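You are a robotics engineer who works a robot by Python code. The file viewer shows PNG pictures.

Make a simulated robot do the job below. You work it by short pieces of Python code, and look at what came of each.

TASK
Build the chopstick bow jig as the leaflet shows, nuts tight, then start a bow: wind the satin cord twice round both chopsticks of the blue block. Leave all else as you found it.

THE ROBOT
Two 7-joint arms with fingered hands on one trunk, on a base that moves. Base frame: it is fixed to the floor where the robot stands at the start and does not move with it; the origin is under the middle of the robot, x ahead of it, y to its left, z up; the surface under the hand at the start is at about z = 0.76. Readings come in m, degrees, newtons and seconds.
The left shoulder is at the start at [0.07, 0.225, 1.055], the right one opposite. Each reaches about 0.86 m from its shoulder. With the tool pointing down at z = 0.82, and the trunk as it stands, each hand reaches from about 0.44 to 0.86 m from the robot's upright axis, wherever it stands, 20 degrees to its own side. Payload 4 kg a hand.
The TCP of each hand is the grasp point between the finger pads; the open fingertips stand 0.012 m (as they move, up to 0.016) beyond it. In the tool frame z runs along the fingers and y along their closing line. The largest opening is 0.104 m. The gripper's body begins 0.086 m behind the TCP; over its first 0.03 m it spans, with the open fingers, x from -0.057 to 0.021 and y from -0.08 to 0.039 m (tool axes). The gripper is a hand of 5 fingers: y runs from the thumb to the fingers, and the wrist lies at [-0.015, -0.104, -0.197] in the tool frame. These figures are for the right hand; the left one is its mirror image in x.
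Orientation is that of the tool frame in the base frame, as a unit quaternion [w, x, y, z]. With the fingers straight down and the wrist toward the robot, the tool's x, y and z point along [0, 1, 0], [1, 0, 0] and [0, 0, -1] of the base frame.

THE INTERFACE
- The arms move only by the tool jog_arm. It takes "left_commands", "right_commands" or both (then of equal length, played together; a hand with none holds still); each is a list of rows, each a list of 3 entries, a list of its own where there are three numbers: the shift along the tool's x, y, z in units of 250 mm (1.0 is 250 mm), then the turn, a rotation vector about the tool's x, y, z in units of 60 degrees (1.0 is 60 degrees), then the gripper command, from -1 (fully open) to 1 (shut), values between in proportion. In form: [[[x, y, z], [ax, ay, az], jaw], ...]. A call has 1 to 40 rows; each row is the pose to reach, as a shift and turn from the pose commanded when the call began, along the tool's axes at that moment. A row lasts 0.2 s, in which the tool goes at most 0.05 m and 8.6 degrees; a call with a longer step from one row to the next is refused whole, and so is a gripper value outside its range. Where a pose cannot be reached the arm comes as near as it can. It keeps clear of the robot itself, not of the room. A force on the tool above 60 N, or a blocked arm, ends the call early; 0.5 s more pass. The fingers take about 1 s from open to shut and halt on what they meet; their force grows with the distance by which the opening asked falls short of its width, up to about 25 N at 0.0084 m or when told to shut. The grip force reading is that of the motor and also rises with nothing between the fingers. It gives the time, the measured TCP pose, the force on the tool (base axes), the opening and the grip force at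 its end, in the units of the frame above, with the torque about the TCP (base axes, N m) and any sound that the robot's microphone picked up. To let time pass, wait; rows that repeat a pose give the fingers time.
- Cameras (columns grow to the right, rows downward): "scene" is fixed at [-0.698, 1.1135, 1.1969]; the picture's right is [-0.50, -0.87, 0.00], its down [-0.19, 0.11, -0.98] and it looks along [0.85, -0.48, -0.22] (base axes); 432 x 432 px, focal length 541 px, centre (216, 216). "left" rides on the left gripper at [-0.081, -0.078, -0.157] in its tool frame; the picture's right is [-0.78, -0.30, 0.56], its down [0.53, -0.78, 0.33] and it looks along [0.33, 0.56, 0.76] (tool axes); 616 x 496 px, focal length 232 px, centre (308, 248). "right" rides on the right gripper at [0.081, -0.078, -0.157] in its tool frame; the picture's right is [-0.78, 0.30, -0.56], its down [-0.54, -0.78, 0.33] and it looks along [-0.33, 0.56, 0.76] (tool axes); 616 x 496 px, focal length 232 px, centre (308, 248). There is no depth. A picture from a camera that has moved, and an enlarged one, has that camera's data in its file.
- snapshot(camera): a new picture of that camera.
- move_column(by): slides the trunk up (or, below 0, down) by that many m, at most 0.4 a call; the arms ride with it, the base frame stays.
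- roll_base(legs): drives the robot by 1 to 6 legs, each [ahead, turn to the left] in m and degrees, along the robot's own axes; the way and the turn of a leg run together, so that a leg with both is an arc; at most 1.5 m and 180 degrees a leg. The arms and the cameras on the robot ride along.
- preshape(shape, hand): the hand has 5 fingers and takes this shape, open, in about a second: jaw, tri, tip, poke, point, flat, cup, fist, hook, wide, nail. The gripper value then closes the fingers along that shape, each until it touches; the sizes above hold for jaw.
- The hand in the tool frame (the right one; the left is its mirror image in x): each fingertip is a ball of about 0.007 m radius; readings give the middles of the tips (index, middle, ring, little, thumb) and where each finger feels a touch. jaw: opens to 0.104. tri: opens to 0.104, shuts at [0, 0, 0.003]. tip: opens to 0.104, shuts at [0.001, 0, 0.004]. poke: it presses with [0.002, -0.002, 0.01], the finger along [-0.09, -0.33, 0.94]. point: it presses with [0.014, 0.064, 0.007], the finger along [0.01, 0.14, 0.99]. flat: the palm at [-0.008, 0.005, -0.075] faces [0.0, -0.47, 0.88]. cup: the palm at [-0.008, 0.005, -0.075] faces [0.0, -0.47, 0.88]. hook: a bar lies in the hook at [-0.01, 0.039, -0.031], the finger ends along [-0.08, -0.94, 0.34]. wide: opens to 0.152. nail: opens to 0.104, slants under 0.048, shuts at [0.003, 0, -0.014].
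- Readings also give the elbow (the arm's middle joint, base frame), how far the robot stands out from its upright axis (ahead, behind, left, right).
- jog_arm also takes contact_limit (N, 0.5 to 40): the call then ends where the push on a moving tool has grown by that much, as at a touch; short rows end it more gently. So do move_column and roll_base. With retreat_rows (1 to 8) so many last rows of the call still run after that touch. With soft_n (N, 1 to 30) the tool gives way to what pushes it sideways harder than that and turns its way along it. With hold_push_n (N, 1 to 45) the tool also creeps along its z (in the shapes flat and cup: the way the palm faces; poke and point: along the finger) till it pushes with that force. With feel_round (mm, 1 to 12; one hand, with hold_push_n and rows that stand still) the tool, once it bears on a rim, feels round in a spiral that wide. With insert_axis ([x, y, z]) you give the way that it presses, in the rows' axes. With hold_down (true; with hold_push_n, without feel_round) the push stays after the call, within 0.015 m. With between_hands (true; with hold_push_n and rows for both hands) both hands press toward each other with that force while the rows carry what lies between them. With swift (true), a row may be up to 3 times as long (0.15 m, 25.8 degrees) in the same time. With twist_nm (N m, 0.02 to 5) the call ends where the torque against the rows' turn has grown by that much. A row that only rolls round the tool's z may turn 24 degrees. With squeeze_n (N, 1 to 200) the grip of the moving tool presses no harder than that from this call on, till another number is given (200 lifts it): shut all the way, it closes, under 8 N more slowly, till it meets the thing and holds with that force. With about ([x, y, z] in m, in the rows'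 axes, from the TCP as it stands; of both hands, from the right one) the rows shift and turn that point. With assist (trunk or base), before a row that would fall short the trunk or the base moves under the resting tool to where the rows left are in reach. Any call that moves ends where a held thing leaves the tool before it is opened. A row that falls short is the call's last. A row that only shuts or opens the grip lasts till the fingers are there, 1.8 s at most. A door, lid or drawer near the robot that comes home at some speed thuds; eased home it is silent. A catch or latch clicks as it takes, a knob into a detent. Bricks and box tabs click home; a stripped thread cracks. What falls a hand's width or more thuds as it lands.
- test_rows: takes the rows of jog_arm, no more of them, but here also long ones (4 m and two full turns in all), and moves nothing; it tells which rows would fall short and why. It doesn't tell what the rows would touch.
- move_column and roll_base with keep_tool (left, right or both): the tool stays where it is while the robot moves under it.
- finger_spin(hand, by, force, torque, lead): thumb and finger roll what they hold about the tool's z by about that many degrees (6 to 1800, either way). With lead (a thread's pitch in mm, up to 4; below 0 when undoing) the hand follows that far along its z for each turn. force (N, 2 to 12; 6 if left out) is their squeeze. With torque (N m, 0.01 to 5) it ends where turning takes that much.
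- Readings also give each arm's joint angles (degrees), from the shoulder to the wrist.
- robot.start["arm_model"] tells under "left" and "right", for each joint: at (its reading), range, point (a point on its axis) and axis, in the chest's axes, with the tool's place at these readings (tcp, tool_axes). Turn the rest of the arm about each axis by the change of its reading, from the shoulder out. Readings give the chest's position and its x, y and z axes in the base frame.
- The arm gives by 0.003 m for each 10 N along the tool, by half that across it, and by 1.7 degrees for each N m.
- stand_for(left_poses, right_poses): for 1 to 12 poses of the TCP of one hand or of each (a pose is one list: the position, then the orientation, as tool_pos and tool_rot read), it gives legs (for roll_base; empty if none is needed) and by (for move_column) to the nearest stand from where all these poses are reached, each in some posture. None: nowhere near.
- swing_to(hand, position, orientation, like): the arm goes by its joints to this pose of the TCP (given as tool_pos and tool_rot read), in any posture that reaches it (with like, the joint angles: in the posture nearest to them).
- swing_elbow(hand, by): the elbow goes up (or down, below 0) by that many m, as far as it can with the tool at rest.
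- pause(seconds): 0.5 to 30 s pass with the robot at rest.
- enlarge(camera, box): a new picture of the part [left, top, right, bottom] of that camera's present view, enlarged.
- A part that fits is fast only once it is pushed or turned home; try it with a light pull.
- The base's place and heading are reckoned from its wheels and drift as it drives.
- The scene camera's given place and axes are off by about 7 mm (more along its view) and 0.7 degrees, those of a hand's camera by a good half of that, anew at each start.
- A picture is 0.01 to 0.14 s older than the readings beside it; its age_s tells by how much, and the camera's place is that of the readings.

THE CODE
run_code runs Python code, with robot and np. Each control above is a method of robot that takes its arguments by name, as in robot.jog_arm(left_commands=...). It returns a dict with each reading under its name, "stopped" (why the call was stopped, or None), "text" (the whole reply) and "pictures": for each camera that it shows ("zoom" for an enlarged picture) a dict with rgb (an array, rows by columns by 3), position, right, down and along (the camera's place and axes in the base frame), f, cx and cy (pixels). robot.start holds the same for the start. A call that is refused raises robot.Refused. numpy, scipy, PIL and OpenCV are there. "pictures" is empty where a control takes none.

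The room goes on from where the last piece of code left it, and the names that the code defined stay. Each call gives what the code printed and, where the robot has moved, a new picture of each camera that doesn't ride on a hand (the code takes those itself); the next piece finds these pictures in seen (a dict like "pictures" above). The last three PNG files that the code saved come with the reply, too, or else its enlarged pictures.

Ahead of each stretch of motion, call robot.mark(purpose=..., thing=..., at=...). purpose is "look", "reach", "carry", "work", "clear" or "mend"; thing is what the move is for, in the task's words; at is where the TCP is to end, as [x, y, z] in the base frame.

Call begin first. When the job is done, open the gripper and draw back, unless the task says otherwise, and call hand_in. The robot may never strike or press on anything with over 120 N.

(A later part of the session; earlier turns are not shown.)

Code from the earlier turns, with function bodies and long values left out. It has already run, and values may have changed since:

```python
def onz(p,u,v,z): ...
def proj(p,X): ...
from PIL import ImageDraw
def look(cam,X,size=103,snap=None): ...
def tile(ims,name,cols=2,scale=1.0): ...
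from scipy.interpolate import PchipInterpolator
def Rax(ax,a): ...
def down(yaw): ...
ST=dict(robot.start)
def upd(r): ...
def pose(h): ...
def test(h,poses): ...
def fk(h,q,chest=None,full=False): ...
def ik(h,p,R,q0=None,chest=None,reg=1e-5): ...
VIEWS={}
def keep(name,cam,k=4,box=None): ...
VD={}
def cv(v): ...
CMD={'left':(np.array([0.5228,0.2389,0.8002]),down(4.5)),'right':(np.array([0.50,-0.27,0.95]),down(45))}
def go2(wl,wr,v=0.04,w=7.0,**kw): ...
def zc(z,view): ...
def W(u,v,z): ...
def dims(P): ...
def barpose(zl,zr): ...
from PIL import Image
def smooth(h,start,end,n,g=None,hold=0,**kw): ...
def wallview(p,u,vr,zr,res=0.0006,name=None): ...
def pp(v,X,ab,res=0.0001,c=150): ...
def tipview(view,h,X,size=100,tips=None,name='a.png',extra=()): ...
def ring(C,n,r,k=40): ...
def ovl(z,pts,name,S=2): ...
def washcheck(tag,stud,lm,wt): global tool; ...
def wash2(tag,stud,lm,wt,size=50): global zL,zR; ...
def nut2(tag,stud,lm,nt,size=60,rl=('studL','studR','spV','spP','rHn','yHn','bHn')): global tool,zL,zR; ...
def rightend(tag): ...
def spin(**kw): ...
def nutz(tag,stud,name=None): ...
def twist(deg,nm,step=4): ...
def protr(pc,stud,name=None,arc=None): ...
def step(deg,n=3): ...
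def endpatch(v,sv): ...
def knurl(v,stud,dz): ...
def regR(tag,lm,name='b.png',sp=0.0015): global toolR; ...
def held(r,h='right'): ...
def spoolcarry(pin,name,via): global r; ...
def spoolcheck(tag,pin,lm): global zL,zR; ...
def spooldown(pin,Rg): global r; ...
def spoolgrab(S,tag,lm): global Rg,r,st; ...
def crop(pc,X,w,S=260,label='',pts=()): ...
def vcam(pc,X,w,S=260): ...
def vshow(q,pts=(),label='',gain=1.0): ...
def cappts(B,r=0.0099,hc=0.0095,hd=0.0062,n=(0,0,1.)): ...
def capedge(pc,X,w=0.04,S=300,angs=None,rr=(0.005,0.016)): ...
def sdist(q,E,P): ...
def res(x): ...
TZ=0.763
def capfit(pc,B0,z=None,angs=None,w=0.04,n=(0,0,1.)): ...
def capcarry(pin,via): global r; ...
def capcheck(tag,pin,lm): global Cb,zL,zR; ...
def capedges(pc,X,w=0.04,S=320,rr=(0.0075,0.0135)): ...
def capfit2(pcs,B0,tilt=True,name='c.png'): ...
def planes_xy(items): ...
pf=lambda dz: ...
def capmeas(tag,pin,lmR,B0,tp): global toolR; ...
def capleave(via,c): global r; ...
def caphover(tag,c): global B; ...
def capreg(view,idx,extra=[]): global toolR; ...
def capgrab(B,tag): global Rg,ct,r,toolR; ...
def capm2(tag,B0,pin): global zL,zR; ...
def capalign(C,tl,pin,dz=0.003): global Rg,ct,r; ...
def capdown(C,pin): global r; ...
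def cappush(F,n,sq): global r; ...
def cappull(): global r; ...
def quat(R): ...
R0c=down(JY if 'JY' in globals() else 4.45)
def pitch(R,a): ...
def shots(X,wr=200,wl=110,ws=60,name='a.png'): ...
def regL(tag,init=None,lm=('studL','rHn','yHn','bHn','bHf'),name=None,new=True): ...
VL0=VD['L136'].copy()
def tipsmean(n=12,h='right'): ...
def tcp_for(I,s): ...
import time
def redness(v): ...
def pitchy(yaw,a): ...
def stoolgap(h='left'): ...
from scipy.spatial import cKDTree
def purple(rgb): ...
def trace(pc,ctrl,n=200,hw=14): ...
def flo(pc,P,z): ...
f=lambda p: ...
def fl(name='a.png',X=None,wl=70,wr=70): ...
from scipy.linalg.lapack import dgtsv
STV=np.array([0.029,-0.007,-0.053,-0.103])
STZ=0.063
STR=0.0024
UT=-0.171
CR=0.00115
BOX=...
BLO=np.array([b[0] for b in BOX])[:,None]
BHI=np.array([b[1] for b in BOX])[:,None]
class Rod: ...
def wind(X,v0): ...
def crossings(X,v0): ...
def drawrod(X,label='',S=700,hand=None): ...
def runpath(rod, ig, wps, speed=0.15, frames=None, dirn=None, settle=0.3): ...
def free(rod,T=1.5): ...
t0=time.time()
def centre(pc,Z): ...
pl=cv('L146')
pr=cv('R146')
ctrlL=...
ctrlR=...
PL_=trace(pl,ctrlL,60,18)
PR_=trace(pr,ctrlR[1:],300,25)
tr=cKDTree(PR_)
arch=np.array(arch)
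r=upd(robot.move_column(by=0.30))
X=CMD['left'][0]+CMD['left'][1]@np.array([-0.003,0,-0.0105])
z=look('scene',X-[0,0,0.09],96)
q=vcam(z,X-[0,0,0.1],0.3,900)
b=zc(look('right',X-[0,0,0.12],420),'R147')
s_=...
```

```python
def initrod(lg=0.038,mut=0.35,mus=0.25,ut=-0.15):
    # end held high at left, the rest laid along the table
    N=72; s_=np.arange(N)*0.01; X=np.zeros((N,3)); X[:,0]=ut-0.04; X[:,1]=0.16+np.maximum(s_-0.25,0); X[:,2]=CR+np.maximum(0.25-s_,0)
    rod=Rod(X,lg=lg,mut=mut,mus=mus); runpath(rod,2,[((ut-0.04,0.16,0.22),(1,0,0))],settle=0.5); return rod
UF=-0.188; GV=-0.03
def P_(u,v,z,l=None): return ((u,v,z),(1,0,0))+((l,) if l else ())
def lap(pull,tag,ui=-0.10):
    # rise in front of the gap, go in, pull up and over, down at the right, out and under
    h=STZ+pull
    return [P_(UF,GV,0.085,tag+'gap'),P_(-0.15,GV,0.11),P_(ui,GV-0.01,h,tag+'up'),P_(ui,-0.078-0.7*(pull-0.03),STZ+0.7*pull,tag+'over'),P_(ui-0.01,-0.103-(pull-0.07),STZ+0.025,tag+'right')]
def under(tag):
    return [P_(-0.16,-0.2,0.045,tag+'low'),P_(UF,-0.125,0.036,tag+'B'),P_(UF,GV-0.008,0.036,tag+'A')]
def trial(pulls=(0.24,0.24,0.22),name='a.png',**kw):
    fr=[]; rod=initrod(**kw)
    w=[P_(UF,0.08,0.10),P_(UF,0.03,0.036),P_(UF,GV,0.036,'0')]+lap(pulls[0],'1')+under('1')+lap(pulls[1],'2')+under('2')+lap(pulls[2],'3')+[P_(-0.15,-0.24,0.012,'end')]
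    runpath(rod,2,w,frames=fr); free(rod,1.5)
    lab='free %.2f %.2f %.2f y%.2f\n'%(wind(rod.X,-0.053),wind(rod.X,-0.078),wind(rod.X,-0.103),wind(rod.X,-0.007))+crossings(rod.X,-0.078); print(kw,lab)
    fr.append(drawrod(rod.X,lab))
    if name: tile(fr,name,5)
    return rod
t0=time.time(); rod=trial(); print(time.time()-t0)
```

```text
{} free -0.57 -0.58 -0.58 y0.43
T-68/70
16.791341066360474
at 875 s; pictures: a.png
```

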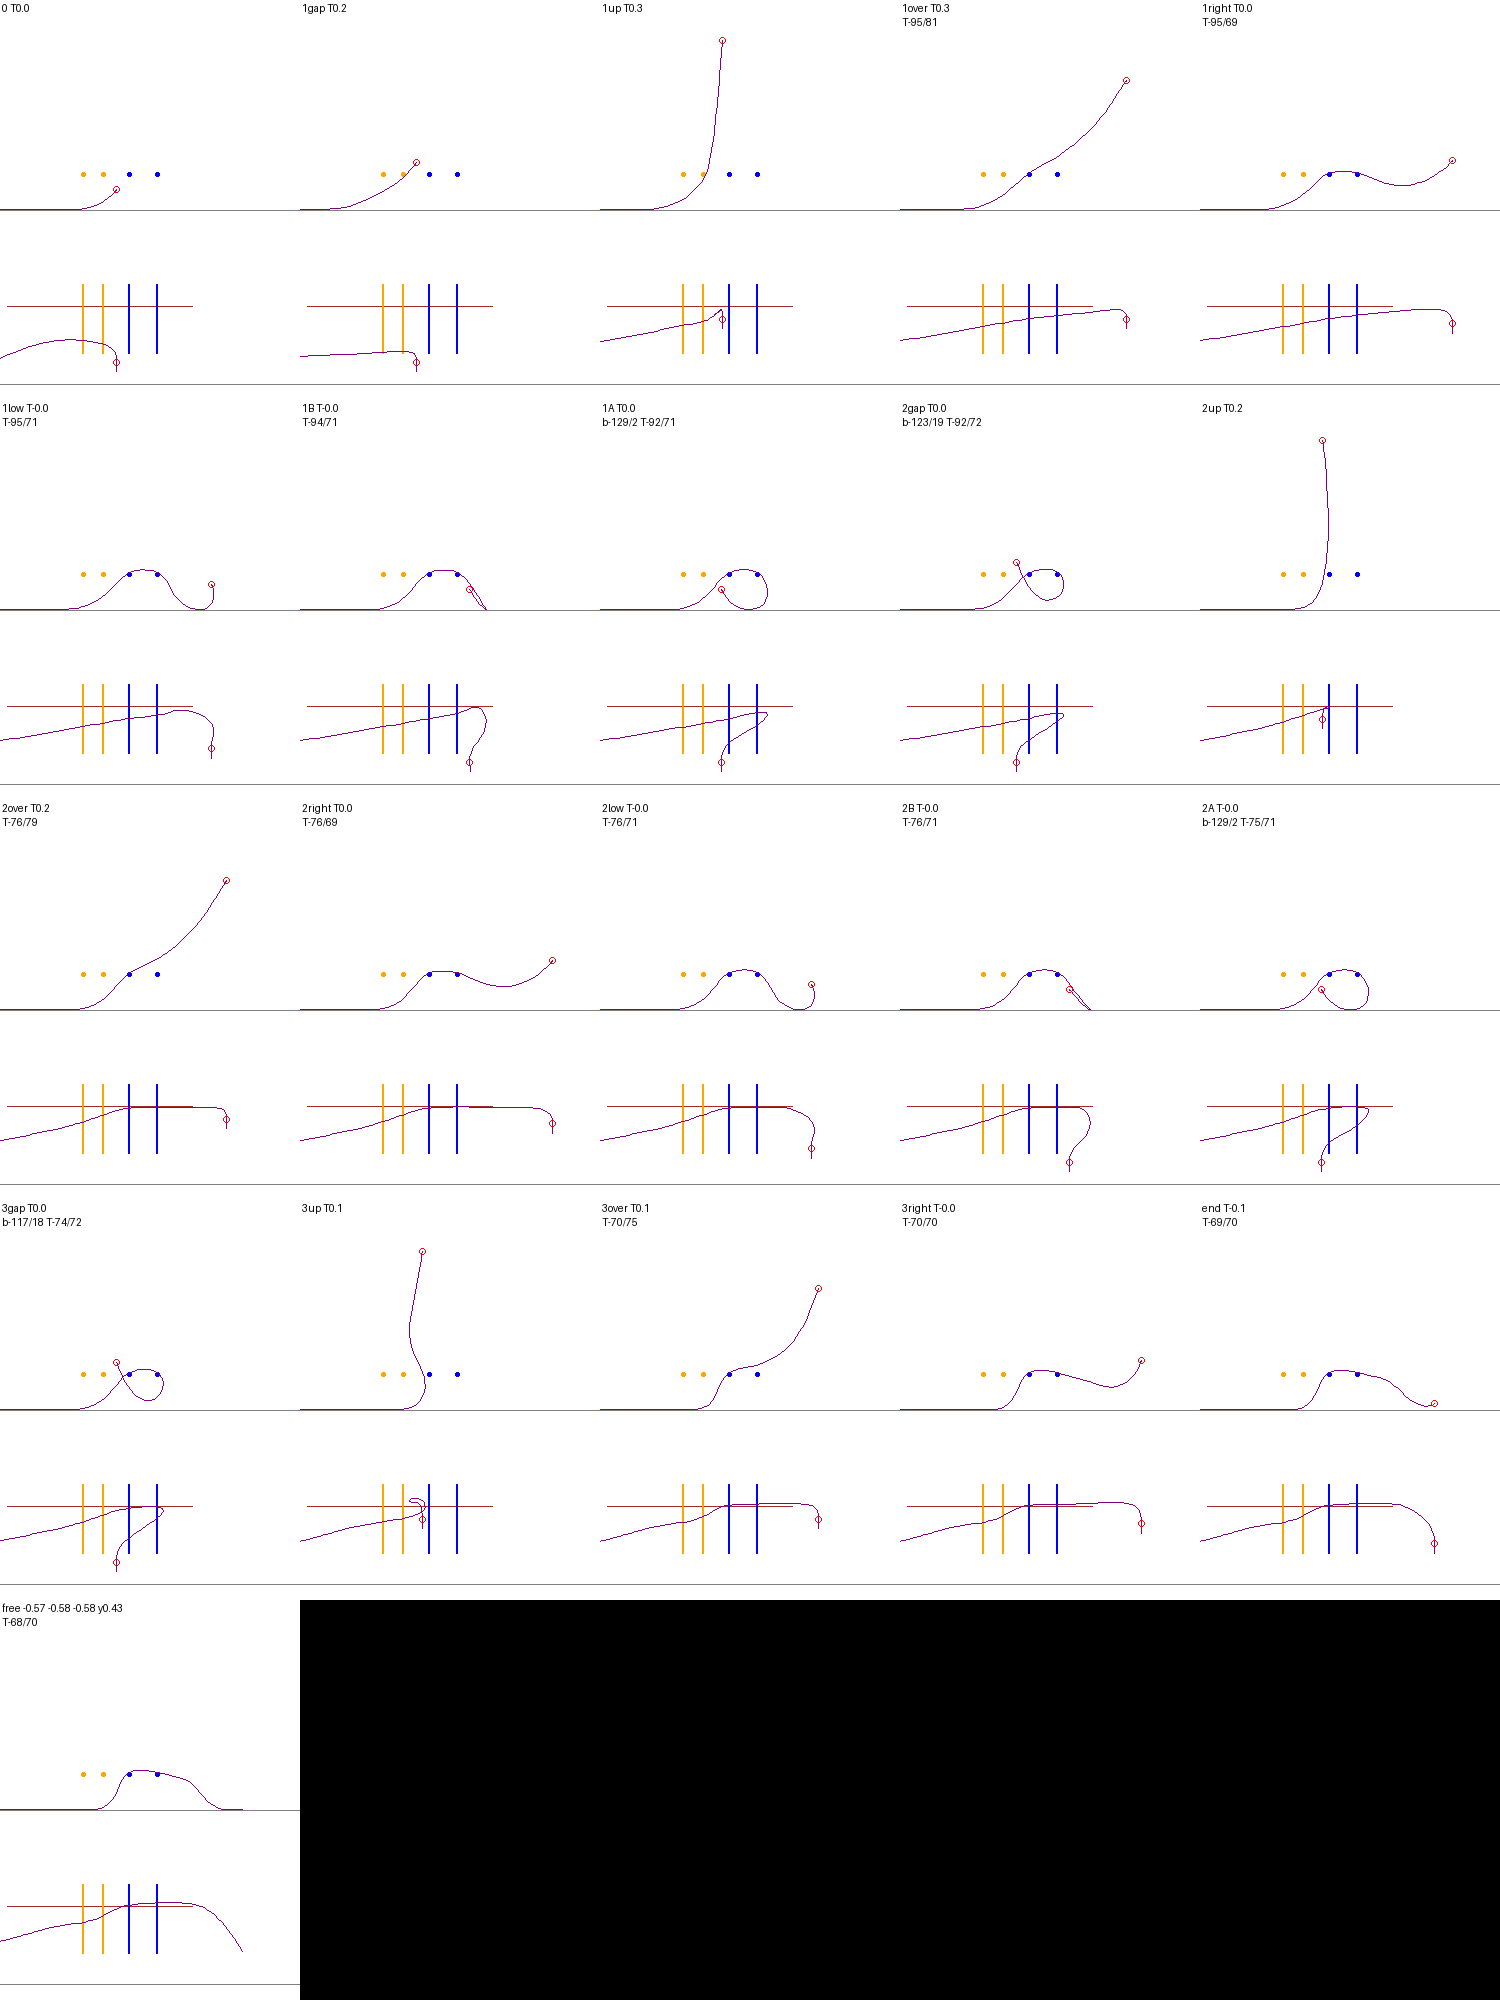

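```python
rod=initrod(); w=[P_(UF,0.08,0.10),P_(UF,0.03,0.036),P_(UF,GV,0.036,'0')]+lap(0.24,'1')+under('1')+[P_(UF,GV,0.085)]
runpath(rod,2,w); rodA=rod.copy(); fr=[]
w=[P_(-0.15,GV,0.11,'a')]+[P_(-0.15+0.05*s,GV-0.01*s,0.11+0.193*s,'%.2f'%s) for s in np.linspace(0.1,0.9,9)]
runpath(rod,2,w,frames=fr); tile(fr,'a.png',5)
```

```text
at 875 s; pictures: a.png
```

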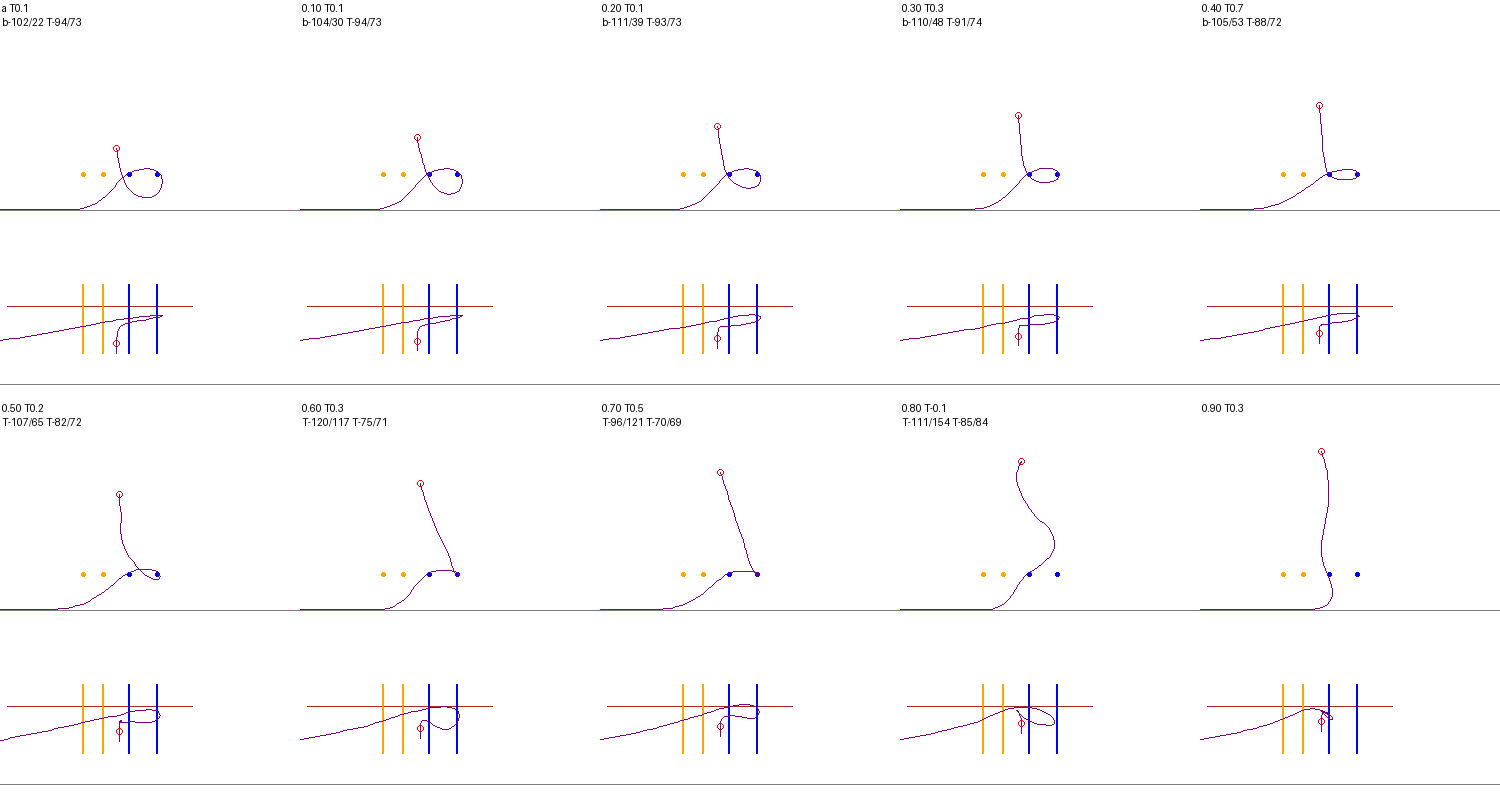

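```python
def stiffen(rod,dt=0.0005): rod.dt=dt; rod.kc=0.25/dt**2; return rod
def Q_(u,v,z,l=None,d=(0,1,0)): return ((u,v,z),d)+((l,) if l else ())
def init2(lg=0.038,mut=0.35,mus=0.25):
    N=72; s_=np.arange(N)*0.01; X=np.zeros((N,3)); X[:,0]=-0.195; X[:,1]=0.17; X[:,2]=0.72-s_
    rod=Rod(X,lg=lg,mut=mut,mus=mus); runpath(rod,2,[Q_(-0.195,0.15,0.70)],settle=0.6); return rod
def draw2(rod,l): return drawrod(rod.X,l,S=450)
import functools
_d0=drawrod
def drawrod(X,label='',S=450,hand=None):
    im=Image.new('RGB',(300,420),'white'); d=ImageDraw.Draw(im); d.text((2,2),label,fill='black')
    f=lambda p:(110-p[1]*520,290-p[2]*520); g=lambda p:(110-p[1]*520,280-p[0]*520)
    d.line([0,290,300,290],fill='gray'); d.line([0,g([-0.2346,0])[1],300,g([-0.2346,0])[1]],fill='gray'); d.line([*g([-0.075,0.165]),*g([-0.075,-0.165])],fill='brown')
    for v,c in zip(STV,['orange','orange','blue','blue']):
        u_,v_=f([0,v,STZ]); d.ellipse([u_-2,v_-2,u_+2,v_+2],fill=c); d.line([*g([UT,v]),*g([-0.05,v])],fill=c,width=2)
    d.line([f(p) for p in X],fill='purple',width=1); d.line([g(p) for p in X],fill='purple',width=1)
    if hand is not None:
        for q in (f(hand),g(hand)): d.ellipse([q[0]-3,q[1]-3,q[0]+3,q[1]+3],outline='red')
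    return im
def laps(h1=0.24,h2=0.12,gv1=-0.035,gv2=-0.025,t1=0.39,t2=0.255):
    w=[Q_(-0.195,0.06,0.60),Q_(-0.195,-0.055,0.505,'laid'),Q_(-0.14,-0.06,0.51,'in'),Q_(-0.085,-0.065,0.51,'root'),Q_(-0.08,-0.20,0.47),Q_(-0.08,-0.29,0.38,'over')]
    w+=[Q_(-0.09,-0.28,0.29,'down'),Q_(-0.15,-0.24,h1),Q_(-0.205,-0.17,h1,'front'),Q_(-0.21,-0.09,h1),Q_(-0.205,gv1,h1,'atgap'),Q_(-0.15,gv1-0.005,h1+0.01,'in'),Q_(-0.11,-0.045,h1+0.06,'rise'),Q_(-0.10,-0.05,t1,'taut')]
    w+=[Q_(-0.095,-0.17,t1-0.03),Q_(-0.095,-0.26,t1-0.13,'over'),Q_(-0.11,-0.25,h2+0.04,'down'),Q_(-0.16,-0.22,h2),Q_(-0.205,-0.15,h2,'front'),Q_(-0.21,-0.08,h2),Q_(-0.205,gv2,h2,'atgap'),Q_(-0.15,gv2-0.01,h2+0.01,'in'),Q_(-0.12,-0.045,h2+0.06),Q_(-0.11,-0.05,t2,'taut')]
    w+=[Q_(-0.11,-0.15,t2-0.03),Q_(-0.11,-0.22,0.13,'over'),Q_(-0.12,-0.225,0.015,'end')]
    return w
def trial2(w,name='a.png',dt=0.0007,**kw):
    fr=[]; rod=stiffen(init2(**kw),dt); runpath(rod,2,w,frames=fr); free(rod,1.5)
    lab='free %.2f %.2f %.2f y%.2f\n'%(wind(rod.X,-0.053),wind(rod.X,-0.078),wind(rod.X,-0.103),wind(rod.X,-0.007))+crossings(rod.X,-0.078); print(kw,lab)
    fr.append(drawrod(rod.X,lab))
    if name: tile(fr,name,5)
    return rod
t0=time.time(); rod=trial2(laps()); print(time.time()-t0)
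```

```text
{} free -1.60 -1.60 -2.61 y0.39
T-41/70 b-100/34 T-148/73
17.447638034820557
at 875 s; pictures: a.png
```

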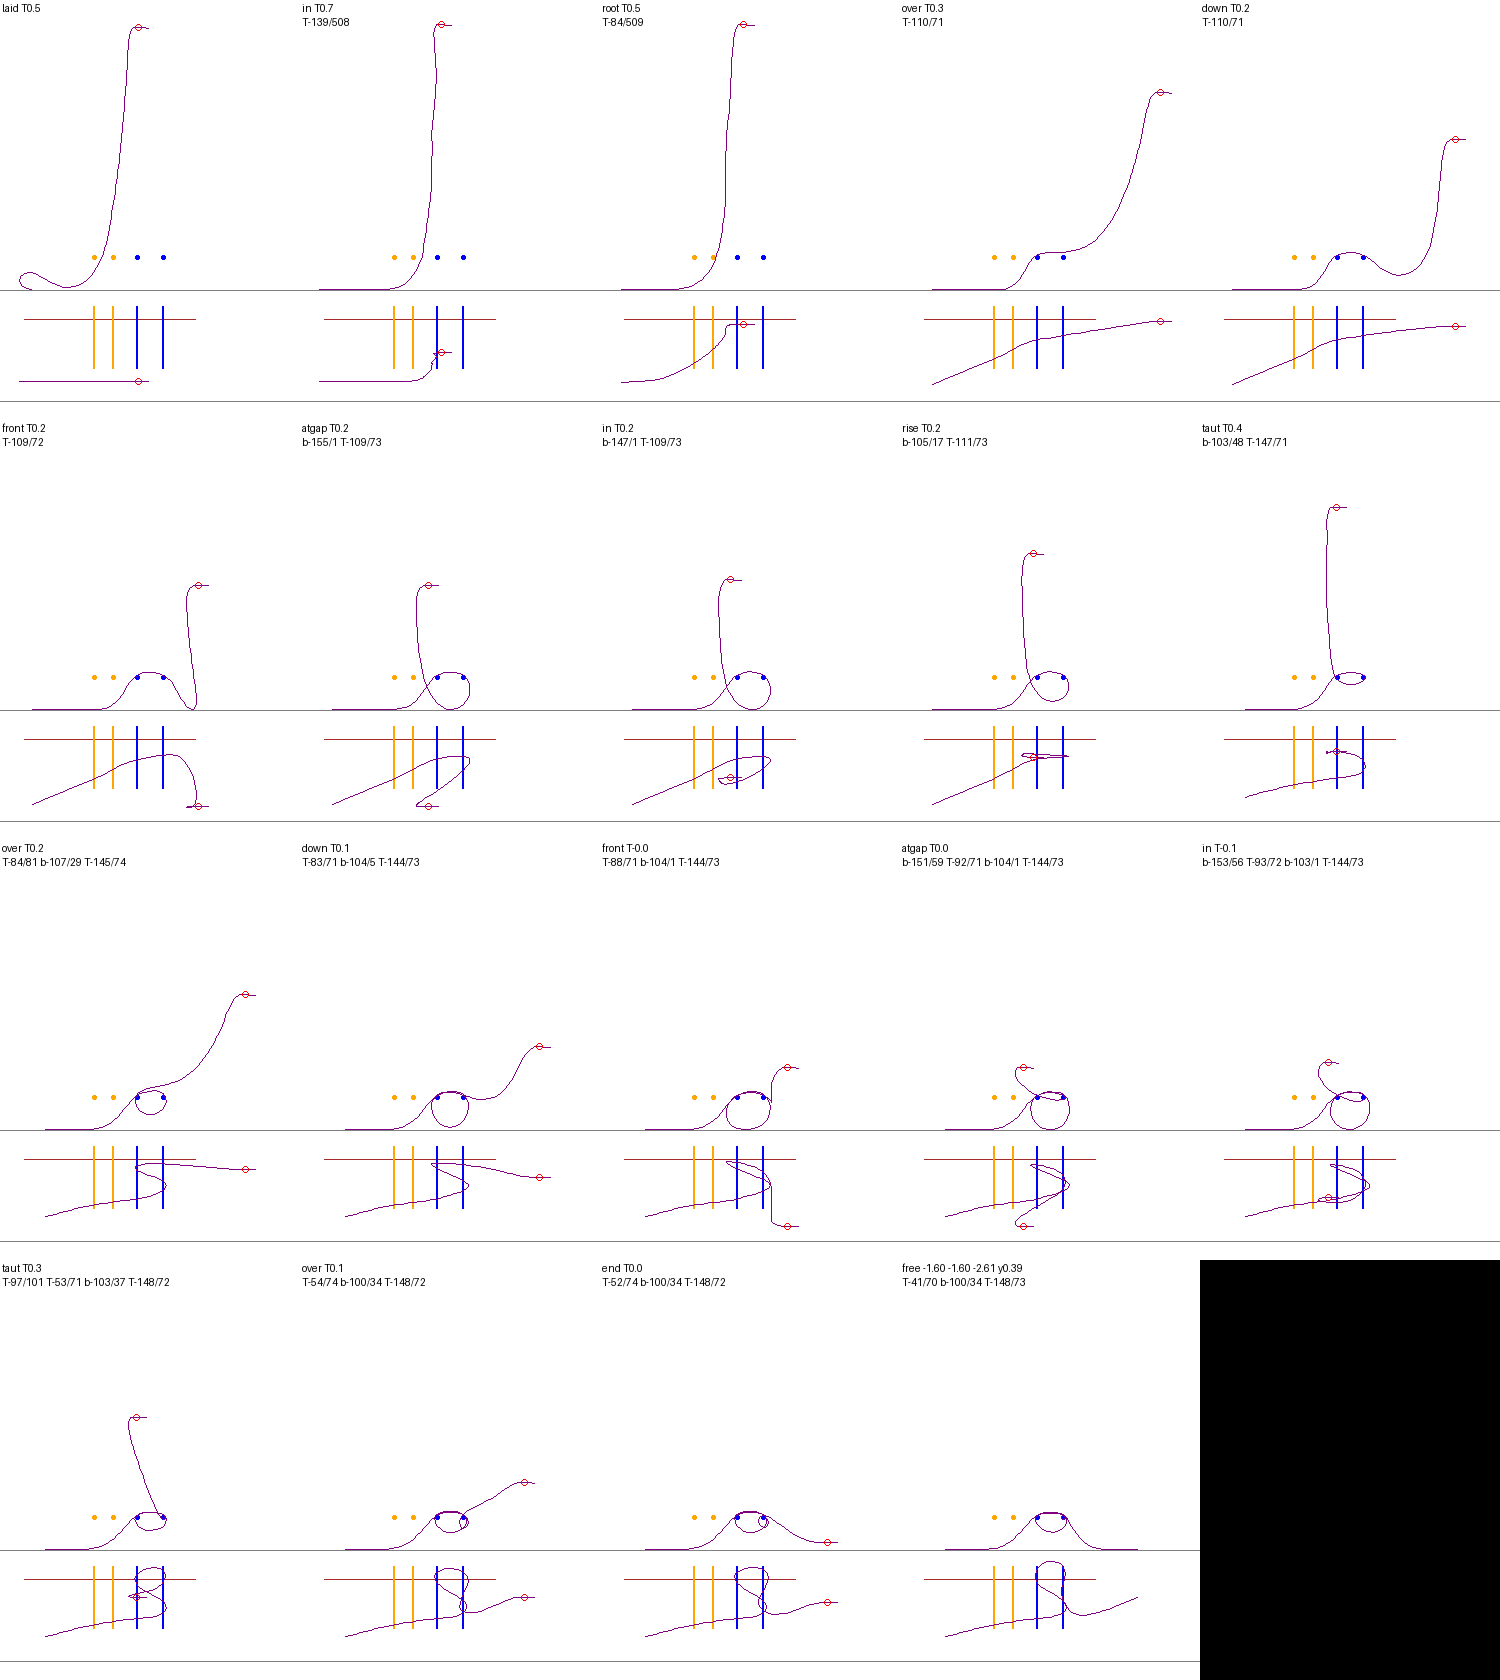

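```python
class Rod2(Rod):
    ky=0.0; k2=0.0
    def step(s,fix):
        X=s.X; dt=s.dt; s.cnt=getattr(s,'cnt',0)+1; A=np.zeros_like(X)
        if s.cnt%25==1:
            M=(X[1:]+X[:-1])/2; pr=cKDTree(M).query_pairs(0.017,output_type='ndarray'); s.pr=pr[pr[:,1]-pr[:,0]>3]
        if len(s.pr):
            i,j=s.pr.T; a=X[i+1]-X[i]; b=X[j+1]-X[j]; r_=X[i]-X[j]; L2=s.ds**2; ab=(a*b).sum(1); ar=(a*r_).sum(1); br=(b*r_).sum(1)
            t=np.clip((ab*br-ar*L2)/(L2*L2-ab*ab+1e-12),0,1); u=np.clip((ab*t+br)/L2,0,1); t=np.clip((ab*u-ar)/L2,0,1)
            D=r_+t[:,None]*a-u[:,None]*b; d=np.sqrt((D*D).sum(1))+1e-9; m=d<2*CR
            if m.any():
                i,j,t,u,D,d=i[m],j[m],t[m,None],u[m,None],D[m],d[m]; n=D/d[:,None]; fn=0.4*s.kc*(2*CR-d)
                vr=s.V[i]*(1-t)+s.V[i+1]*t-s.V[j]*(1-u)-s.V[j+1]*u; vt=vr-(vr*n).sum(1)[:,None]*n; sp=np.sqrt((vt*vt).sum(1))+1e-9
                F=fn[:,None]*n-vt*np.minimum(s.mus*fn/sp,0.3/dt)[:,None]
                np.add.at(A,i,F*(1-t)); np.add.at(A,i+1,F*t); np.add.at(A,j,-F*(1-u)); np.add.at(A,j+1,-F*u)
        if s.k2:
            K=X[:-2]-2*X[1:-1]+X[2:]
            if not hasattr(s,'Ke'): s.Ke=np.zeros_like(K); s.Kp=K
            T=X[2:]-X[:-2]; T/=np.sqrt((T*T).sum(1))[:,None]; e=s.Ke+K-s.Kp; e-=(e*T).sum(1)[:,None]*T; s.Kp=K
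            e*=np.minimum(1,s.ky*s.ds**2/(np.sqrt((e*e).sum(1))+1e-12))[:,None]; s.Ke=e; Kf=s.k2*e; A[:-2]-=Kf; A[1:-1]+=2*Kf; A[2:]-=Kf
        s.V=s.V+dt*A; Rod.step(s,fix)
def init2(lg=0.038,mut=0.35,mus=0.25,my=0.0):
    N=72; s_=np.arange(N)*0.01; X=np.zeros((N,3)); X[:,0]=-0.195; X[:,1]=0.13; X[:,2]=0.715-s_
    rod=Rod2(X,lg=lg,mut=mut,mus=mus)
    if my: rod.k2=rod.kb; rod.ky=my*1e-6/lg**3
    runpath(rod,2,[Q_(-0.195,0.11,0.68)],settle=0.6,speed=0.05); return rod
def laps(h1=0.29,h2=0.11,gv1=-0.04,gv2=-0.02,t1=0.435,t2=0.27,u1=-0.11,u2=-0.12):
    w=[Q_(-0.195,0.03,0.62),Q_(-0.195,-0.055,0.555,'laid'),Q_(-0.12,-0.06,0.56),Q_(-0.02,-0.065,0.565,'root'),Q_(-0.035,-0.20,0.53),Q_(-0.05,-0.30,0.44,'over')]
    w+=[Q_(-0.07,-0.29,0.34,'down'),Q_(-0.14,-0.24,h1),Q_(-0.205,-0.17,h1,'front'),Q_(-0.21,-0.09,h1),Q_(-0.205,gv1,h1,'atgap'),Q_(-0.15,gv1-0.005,h1+0.01),Q_(u1-0.01,-0.045,h1+0.06,'rise'),Q_(u1,-0.05,t1,'taut')]
    w+=[Q_(u1+0.01,-0.18,t1-0.03),Q_(u1+0.02,-0.29,t1-0.13,'over'),Q_(-0.10,-0.29,h2+0.06,'down'),Q_(-0.16,-0.24,h2),Q_(-0.205,-0.15,h2,'front'),Q_(-0.21,-0.08,h2),Q_(-0.205,gv2,h2,'atgap'),Q_(-0.15,gv2-0.01,h2+0.01),Q_(u2-0.01,-0.045,h2+0.06,'rise'),Q_(u2,-0.05,t2,'taut')]
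    w+=[Q_(u2+0.01,-0.15,t2-0.03),Q_(u2+0.02,-0.24,0.14,'over'),Q_(-0.12,-0.245,0.015,'end')]
    return w
t0=time.time(); rod=trial2(laps(),dt=0.0006); rod=trial2(laps(),name='b.png',dt=0.0006,lg=0.032,my=700); print(time.time()-t0)
```

```text
{} free -2.70 -2.70 -2.73 y-1.73
T-117/73 b-102/5 T-90/74 b-76/42 T-85/79
{'lg': 0.032, 'my': 700} free -2.70 -2.67 -2.66 y-0.80
T-104/73 b-86/31 T-97/74 b-146/49 T-107/71
51.01794457435608
at 875 s; pictures: a.png, b.png
```

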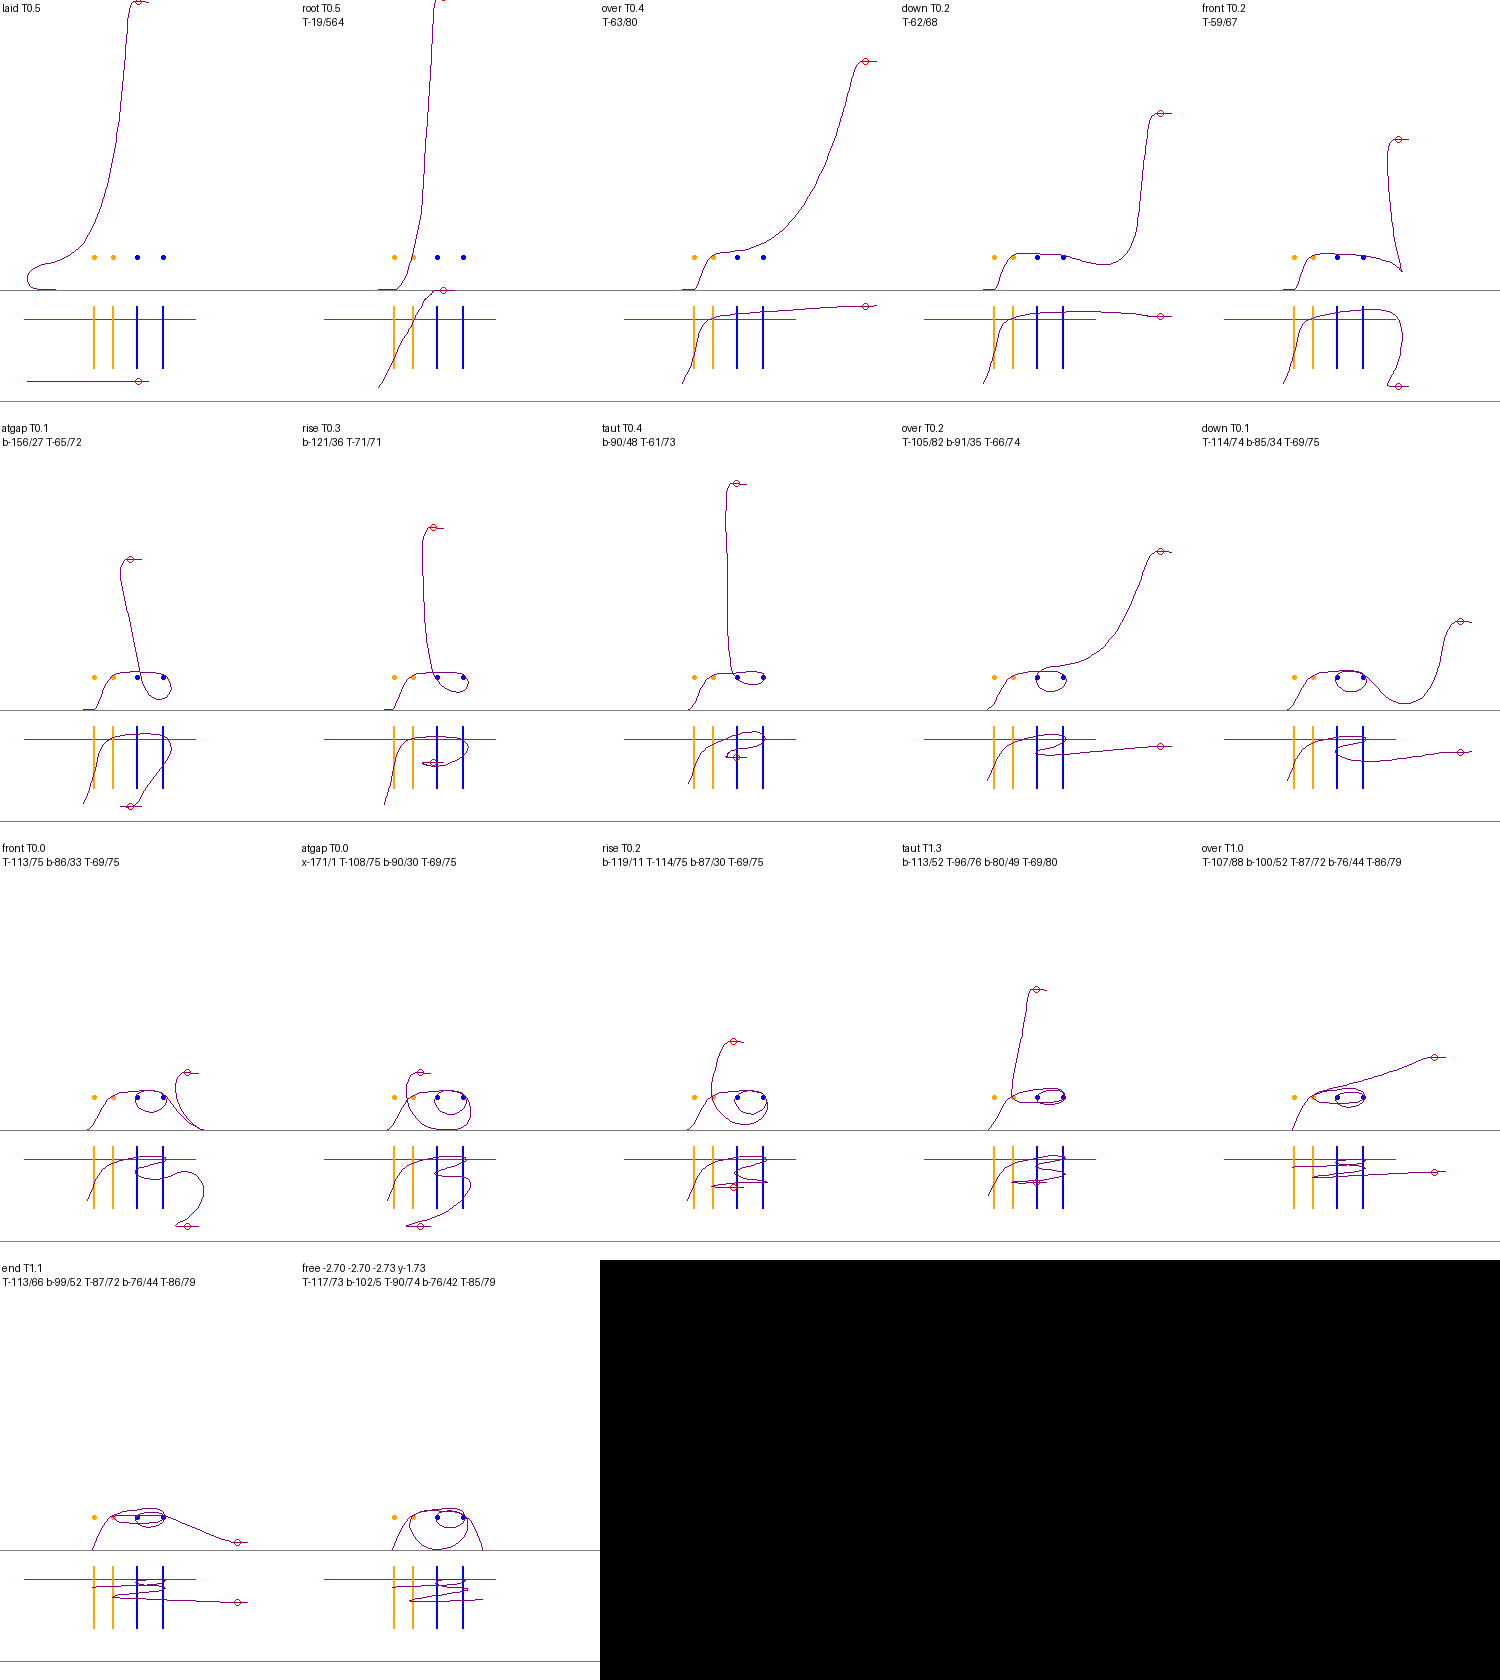

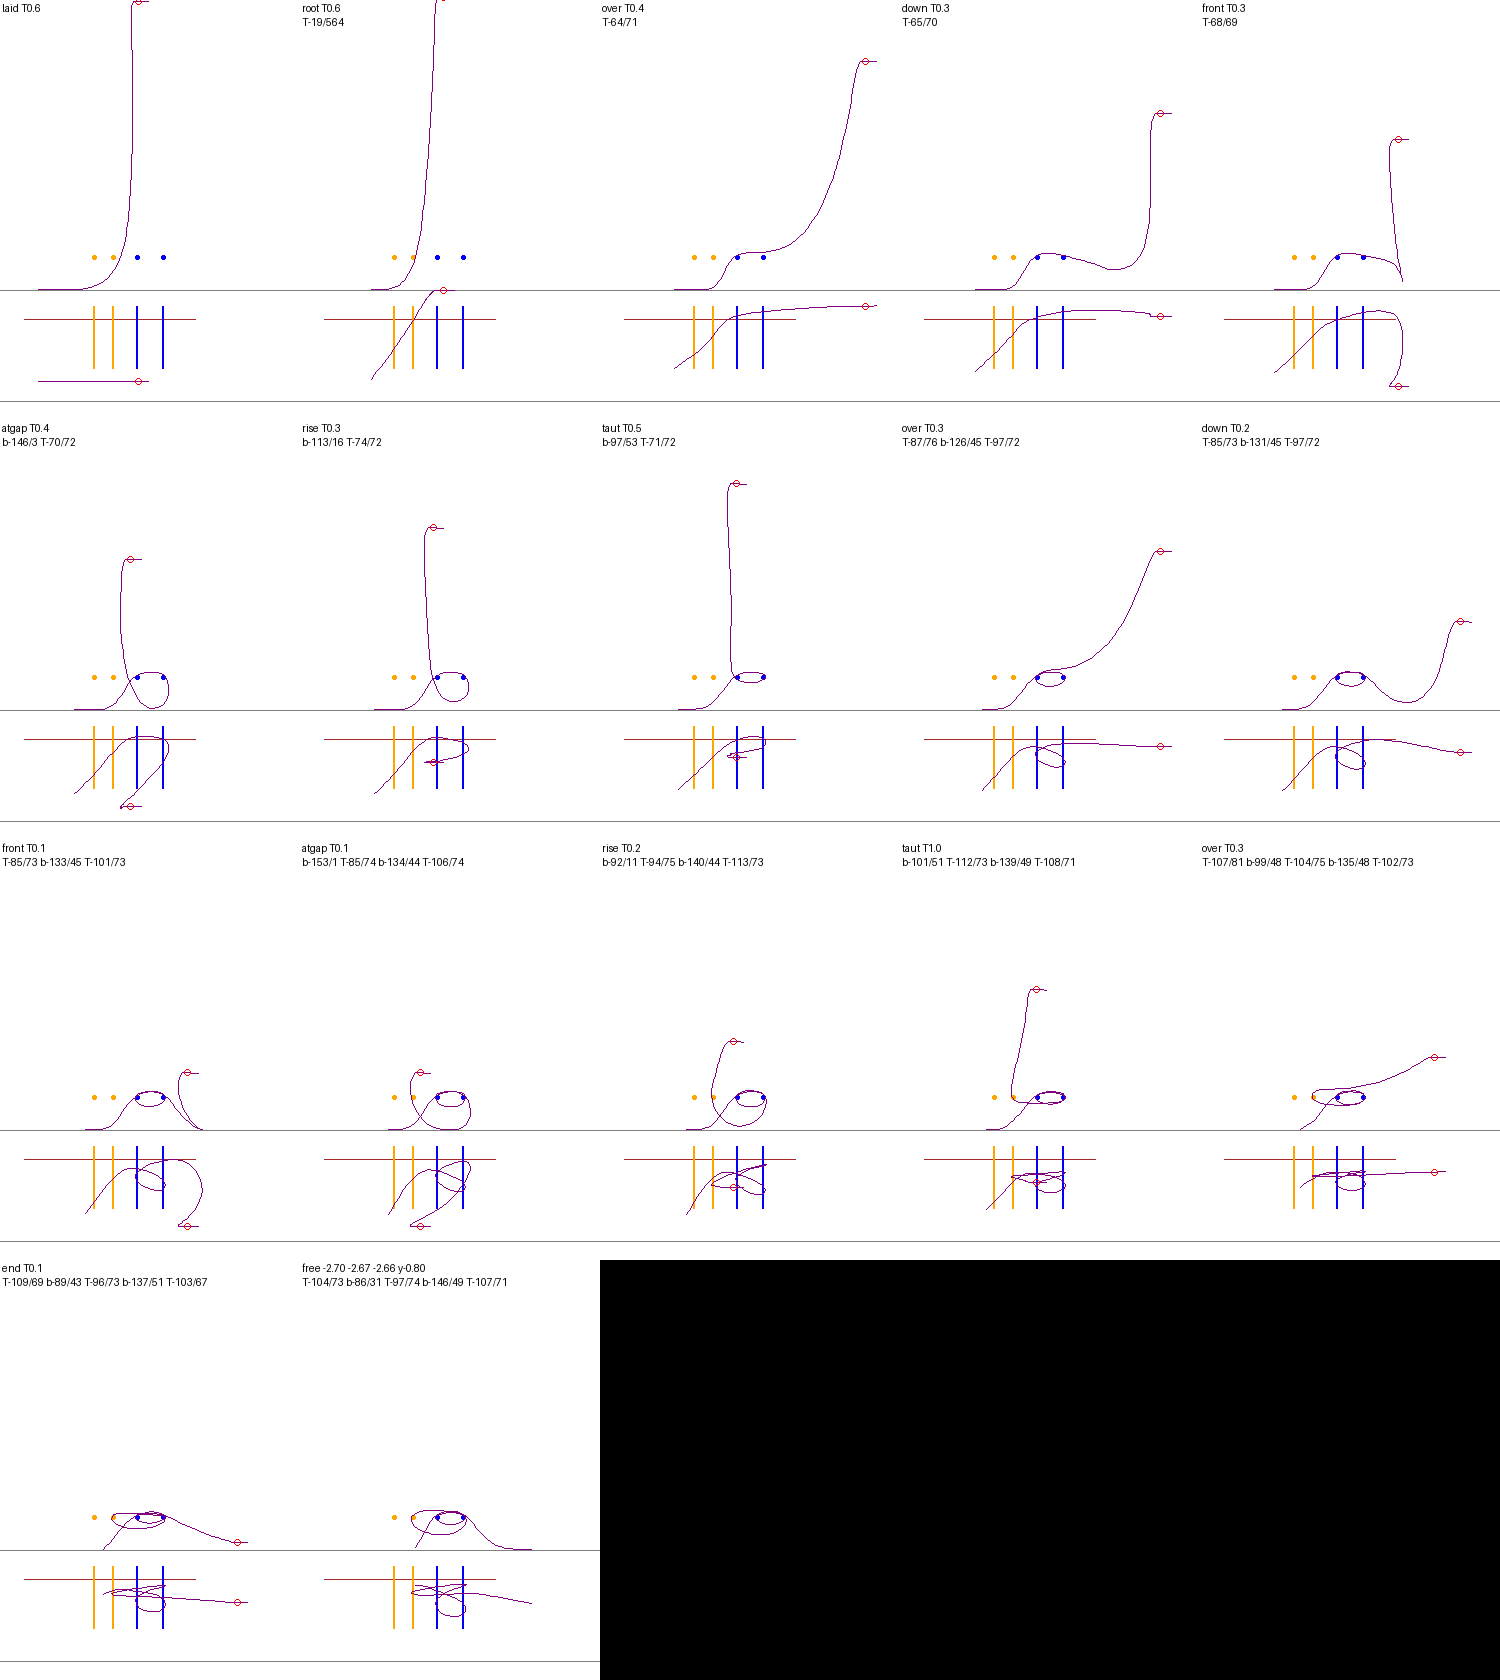

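```python
RL=down(-60); CMD['left']=pose('left'); CMD['right']=pose('right')
wl=[((0.37,-0.02,0.38),RL,None,0.03),((0.295,0.09,0.46),RL,None,0.03),((0.275,0.13,0.58),RL,None,0.03)]
wr=[((0.36,-0.30,0.40),pitchy(12,25),None,0.03),((0.325,-0.26,0.50),pitchy(10,15),None,0.03)]
a=test('left',[(np.array(w[0]),w[1]) for w in wl]); b=test('right',[(np.array(w[0]),w[1]) for w in wr])
def frame(z,x): 
    z=np.array(z,float)/np.linalg.norm(z); x=np.array(x,float); x=x-(x@z)*z; x/=np.linalg.norm(x); return np.stack([x,np.cross(z,x),z],1)
def shake(az): a_=np.radians(az); return frame([np.cos(a_),np.sin(a_),0],[0,0,1])
for cz in (1.22,1.28):
    ch=[-0.088,0,cz]
    for h,p,R in [('left',W(-0.21,0.05,TZ+0.5),RL),('left',W(-0.10,-0.04,TZ+0.37),RL),('left',W(-0.085,-0.17,TZ+0.25),RL),('right',W(-0.125,-0.055,TZ+0.18),shake(30)),('right',W(-0.125,-0.055,TZ+0.18),shake(45)),('right',W(-0.065,-0.30,TZ+0.44),R0c),('right',W(-0.11,-0.05,TZ+0.44),R0c),('right',W(-0.21,-0.04,TZ+0.29),R0c),('right',W(-0.21,-0.045,TZ+0.11),R0c),('right',W(-0.12,-0.245,TZ+0.01),R0c)]:
        q,e,m=ik(h,p,R,chest=ch,reg=1e-4); print(cz,h,np.round(p,2),np.round(q),round(e*1000,1),round(m))
if 'every row' in a['text'] and 'every row' in b['text']:
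    robot.mark(purpose='carry',thing='satin cord',at=[0.275,0.13,0.98])
    r=go2(wl,wr); print(ST['left_elbow'],stoolgap(),ST['stands out'])
    for h in ('left','right'): print(h,np.round(fk(h,ST[h+'_joint angles'],full=True)[2],3).tolist())
```

```text
every row is in reach
left fingertips at the last pose, as now bent (base frame): [[0.274, 0.122, 0.595], [0.28, 0.135, 0.641], [0.294, 0.145, 0.648], [0.303, 0.153, 0.652], [0.269, 0.134, 0.596]]
every row is in reach
right fingertips at the last pose, as now bent (base frame): [[0.342, -0.257, 0.501], [0.309, -0.272, 0.545], [0.307, -0.289, 0.552], [0.306, -0.3, 0.558], [0.306, -0.263, 0.493]]
1.22 left [0.41 0.03 1.26] [ 98.  27. -56.  95.  94. -90.  11.] 0.1 25
1.22 left [ 0.52 -0.05  1.13] [ 84.  10. -58.  71.  75. -80.  -4.] 0.1 33
1.22 left [ 0.55 -0.18  1.01] [ 74. -15. -51.  44.  55. -69. -14.] 0.2 8
1.22 right [ 0.5  -0.07  0.94] [  8.  12. -40. 101. -68. -50. 168.] 0.1 4
1.22 right [ 0.5  -0.07  0.94] [ -4. -11.  -6. 103.  13. -10.  66.] 0.2 12
1.22 right [ 0.58 -0.31  1.2 ] [ 135.   33. -147.   61.  -37.   53.  172.] 40.1 0
1.22 right [ 0.51 -0.06  1.2 ] [ 141.   16. -147.   78.  -17.   39.  172.] 101.5 0
1.22 right [ 0.41 -0.06  1.05] [ 131.   27. -147.  106.  -20.   12.  172.] 126.7 0
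1.22 right [ 0.41 -0.07  0.87] [ 38.  27. -58. 113.  16. -88.  58.] 0.1 27
1.22 right [ 0.52 -0.26  0.77] [ 34.  39. -47.  84.  31. -53.  32.] 0.0 60
1.28 left [0.41 0.03 1.26] [ 91.  30. -58. 102.  90. -85.  12.] 0.1 30
1.28 left [ 0.52 -0.05  1.13] [ 78.  11. -60.  74.  72. -75.  -4.] 0.1 34
1.28 left [ 0.55 -0.18  1.01] [ 68. -15. -50.  41.  51. -64. -17.] 0.2 8
1.28 right [ 0.5  -0.07  0.94] [ -3.  -6. -20.  92. -89. -26. 172.] 8.3 0
1.28 right [ 0.5  -0.07  0.94] [ -3.  -3. -13.  93. -86.  -4. 172.] 1.9 0
1.28 right [ 0.58 -0.31  1.2 ] [ 131.   36. -147.   66.  -39.   46.  172.] 43.6 0
1.28 right [ 0.51 -0.06  1.2 ] [ 135.   18. -147.   83.  -18.   31.  172.] 102.9 0
1.28 right [ 0.41 -0.06  1.05] [  60.   29.  -63.  119.   35. -100.   66.] 0.1 15
1.28 right [ 0.41 -0.07  0.87] [ 30.  25. -57. 107.   9. -80.  55.] 0.1 35
1.28 right [ 0.52 -0.26  0.77] [ 30.  34. -46.  74.  28. -45.  29.] 0.0 57
t=878.3 left: pos [0.2747 0.128  0.5824] yaw -59.87 z [ 0.0039  0.001  -1.    ] F [0.2, -0.1, -0.2] T [0.0, 0.05, 0.0] w 0.0 g 14.1 stop None
    meas-cmd mm [-0.3 -2.   2.4] deg [ 0.06 -0.22  0.13]
t=878.3 right: pos [ 0.3224 -0.2607  0.5013] yaw 10.35 z [ 0.258   0.043  -0.9652] F [0.2, 0.1, 0.0] T [0.04, 0.01, -0.01] w 0.0196 g 0.0 stop None
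    left joints allow a turn about the tool's z of: [210.0, -10.0] | right joints allow a turn about the tool's z of: [70.0, -30.0]
    meas-cmd mm [-2.6 -0.7  1.3] deg [-0.19 -0.2   0.29]
[0.1277, 0.5167, 0.7808] 0.245 [0.448, 0.27, 0.582, 0.617]
left [[-0.017, 0.154, 0.82], [-0.017, 0.224, 0.82], [0.021, 0.314, 0.809], [0.129, 0.518, 0.78], [0.176, 0.428, 0.777], [0.235, 0.226, 0.779], [0.252, 0.197, 0.734]]
right [[-0.017, -0.156, 0.82], [-0.017, -0.226, 0.82], [-0.009, -0.324, 0.81], [0.027, -0.551, 0.775], [0.084, -0.479, 0.732], [0.177, -0.302, 0.664], [0.22, -0.295, 0.63]]
at 879 s; pictures: scene
```

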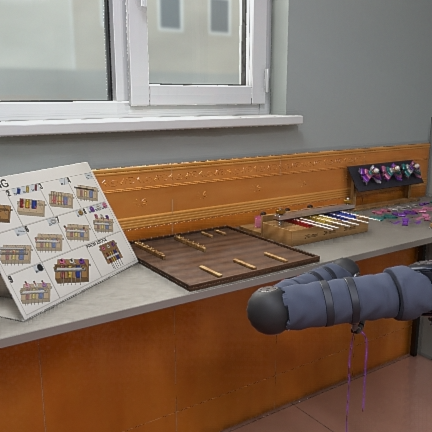

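```python
r=upd(robot.move_column(by=0.40)); print(r['stopped'],ST['chest position'],ST['trunk travel left (down, up)'])
CMD['left']=pose('left'); CMD['right']=pose('right'); print(CMD['left'][0],CMD['right'][0],ST['left_joint angles'],ST['right_joint angles'])
X=CMD['left'][0]+CMD['left'][1]@np.array([-0.003,0,-0.0105])
z=look('scene',X-[0,0,0.24],200); Image.fromarray(z['rgb']).resize((864,864),Image.BICUBIC).save('a.png')
p=robot.snapshot(camera='left')['pictures']['left']; Image.fromarray(p['rgb']).resize((1232,992),Image.BICUBIC).save('b.png')
def ikb(h,p,R,chest=None,seeds=([40,25,-55,100,25,-75,50],[70,30,-70,90,70,-70,10],[10,10,-30,100,-40,-40,110],[0,0,-10,100,40,-20,30])):
    o=[ik(h,p,R,q0=np.array(s,float),chest=chest,reg=1e-4) for s in seeds]; return sorted(o,key=lambda t:(t[1]>0.002,-t[2]))
for az in (15,30,45,60,75):
  for tilt in (0,20):
    R=shake(az); R=Rax(R[:,1],-tilt)@R
    o=ikb('right',W(-0.125,-0.055,TZ+0.18),R); print(az,tilt,np.round(R[:,2],2),[(np.round(q).tolist(),round(e*1000),round(m)) for q,e,m in o[:1]])
```

```text
None [-0.0886, -0.0008, 1.2172] [-0.714, 0.226]
[0.2745 0.1285 0.9807] [ 0.3233 -0.2615  0.9011] [75.4, 66.3, -83.6, 140.3, 70.5, -54.4, 17.1] [45.2, 82.7, -83.2, 139.7, 0.4, -48.9, 82.4]
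15 0 [0.97 0.26 0.  ] [([6.0, -2.0, -36.0, 94.0, 98.0, 58.0, -12.0], 0, 21)]
15 20 [ 0.91  0.24 -0.34] [([13.0, 1.0, -41.0, 103.0, -56.0, -76.0, 140.0], 0, 24)]
30 0 [0.87 0.5  0.  ] [([8.0, 12.0, -40.0, 101.0, 112.0, 50.0, -12.0], 0, 35)]
30 20 [ 0.81  0.47 -0.34] [([9.0, 6.0, -34.0, 110.0, -43.0, -60.0, 128.0], 0, 29)]
45 0 [0.71 0.71 0.  ] [([14.0, 26.0, -47.0, 103.0, 122.0, 40.0, -5.0], 0, 41)]
45 20 [ 0.66  0.66 -0.34] [([7.0, 11.0, -27.0, 112.0, -21.0, -46.0, 111.0], 0, 32)]
60 0 [0.5  0.87 0.  ] [([21.0, 36.0, -53.0, 101.0, 120.0, 25.0, 10.0], 0, 43)]
60 20 [ 0.47  0.81 -0.34] [([11.0, 21.0, -26.0, 110.0, 6.0, -36.0, 96.0], 0, 34)]
75 0 [0.26 0.97 0.  ] [([24.0, 38.0, -49.0, 94.0, 58.0, 7.0, 75.0], 0, 50)]
75 20 [ 0.24  0.91 -0.34] [([21.0, 34.0, -35.0, 103.0, 38.0, -25.0, 80.0], 0, 41)]
at 887 s; pictures: scene, a.png, b.png
```

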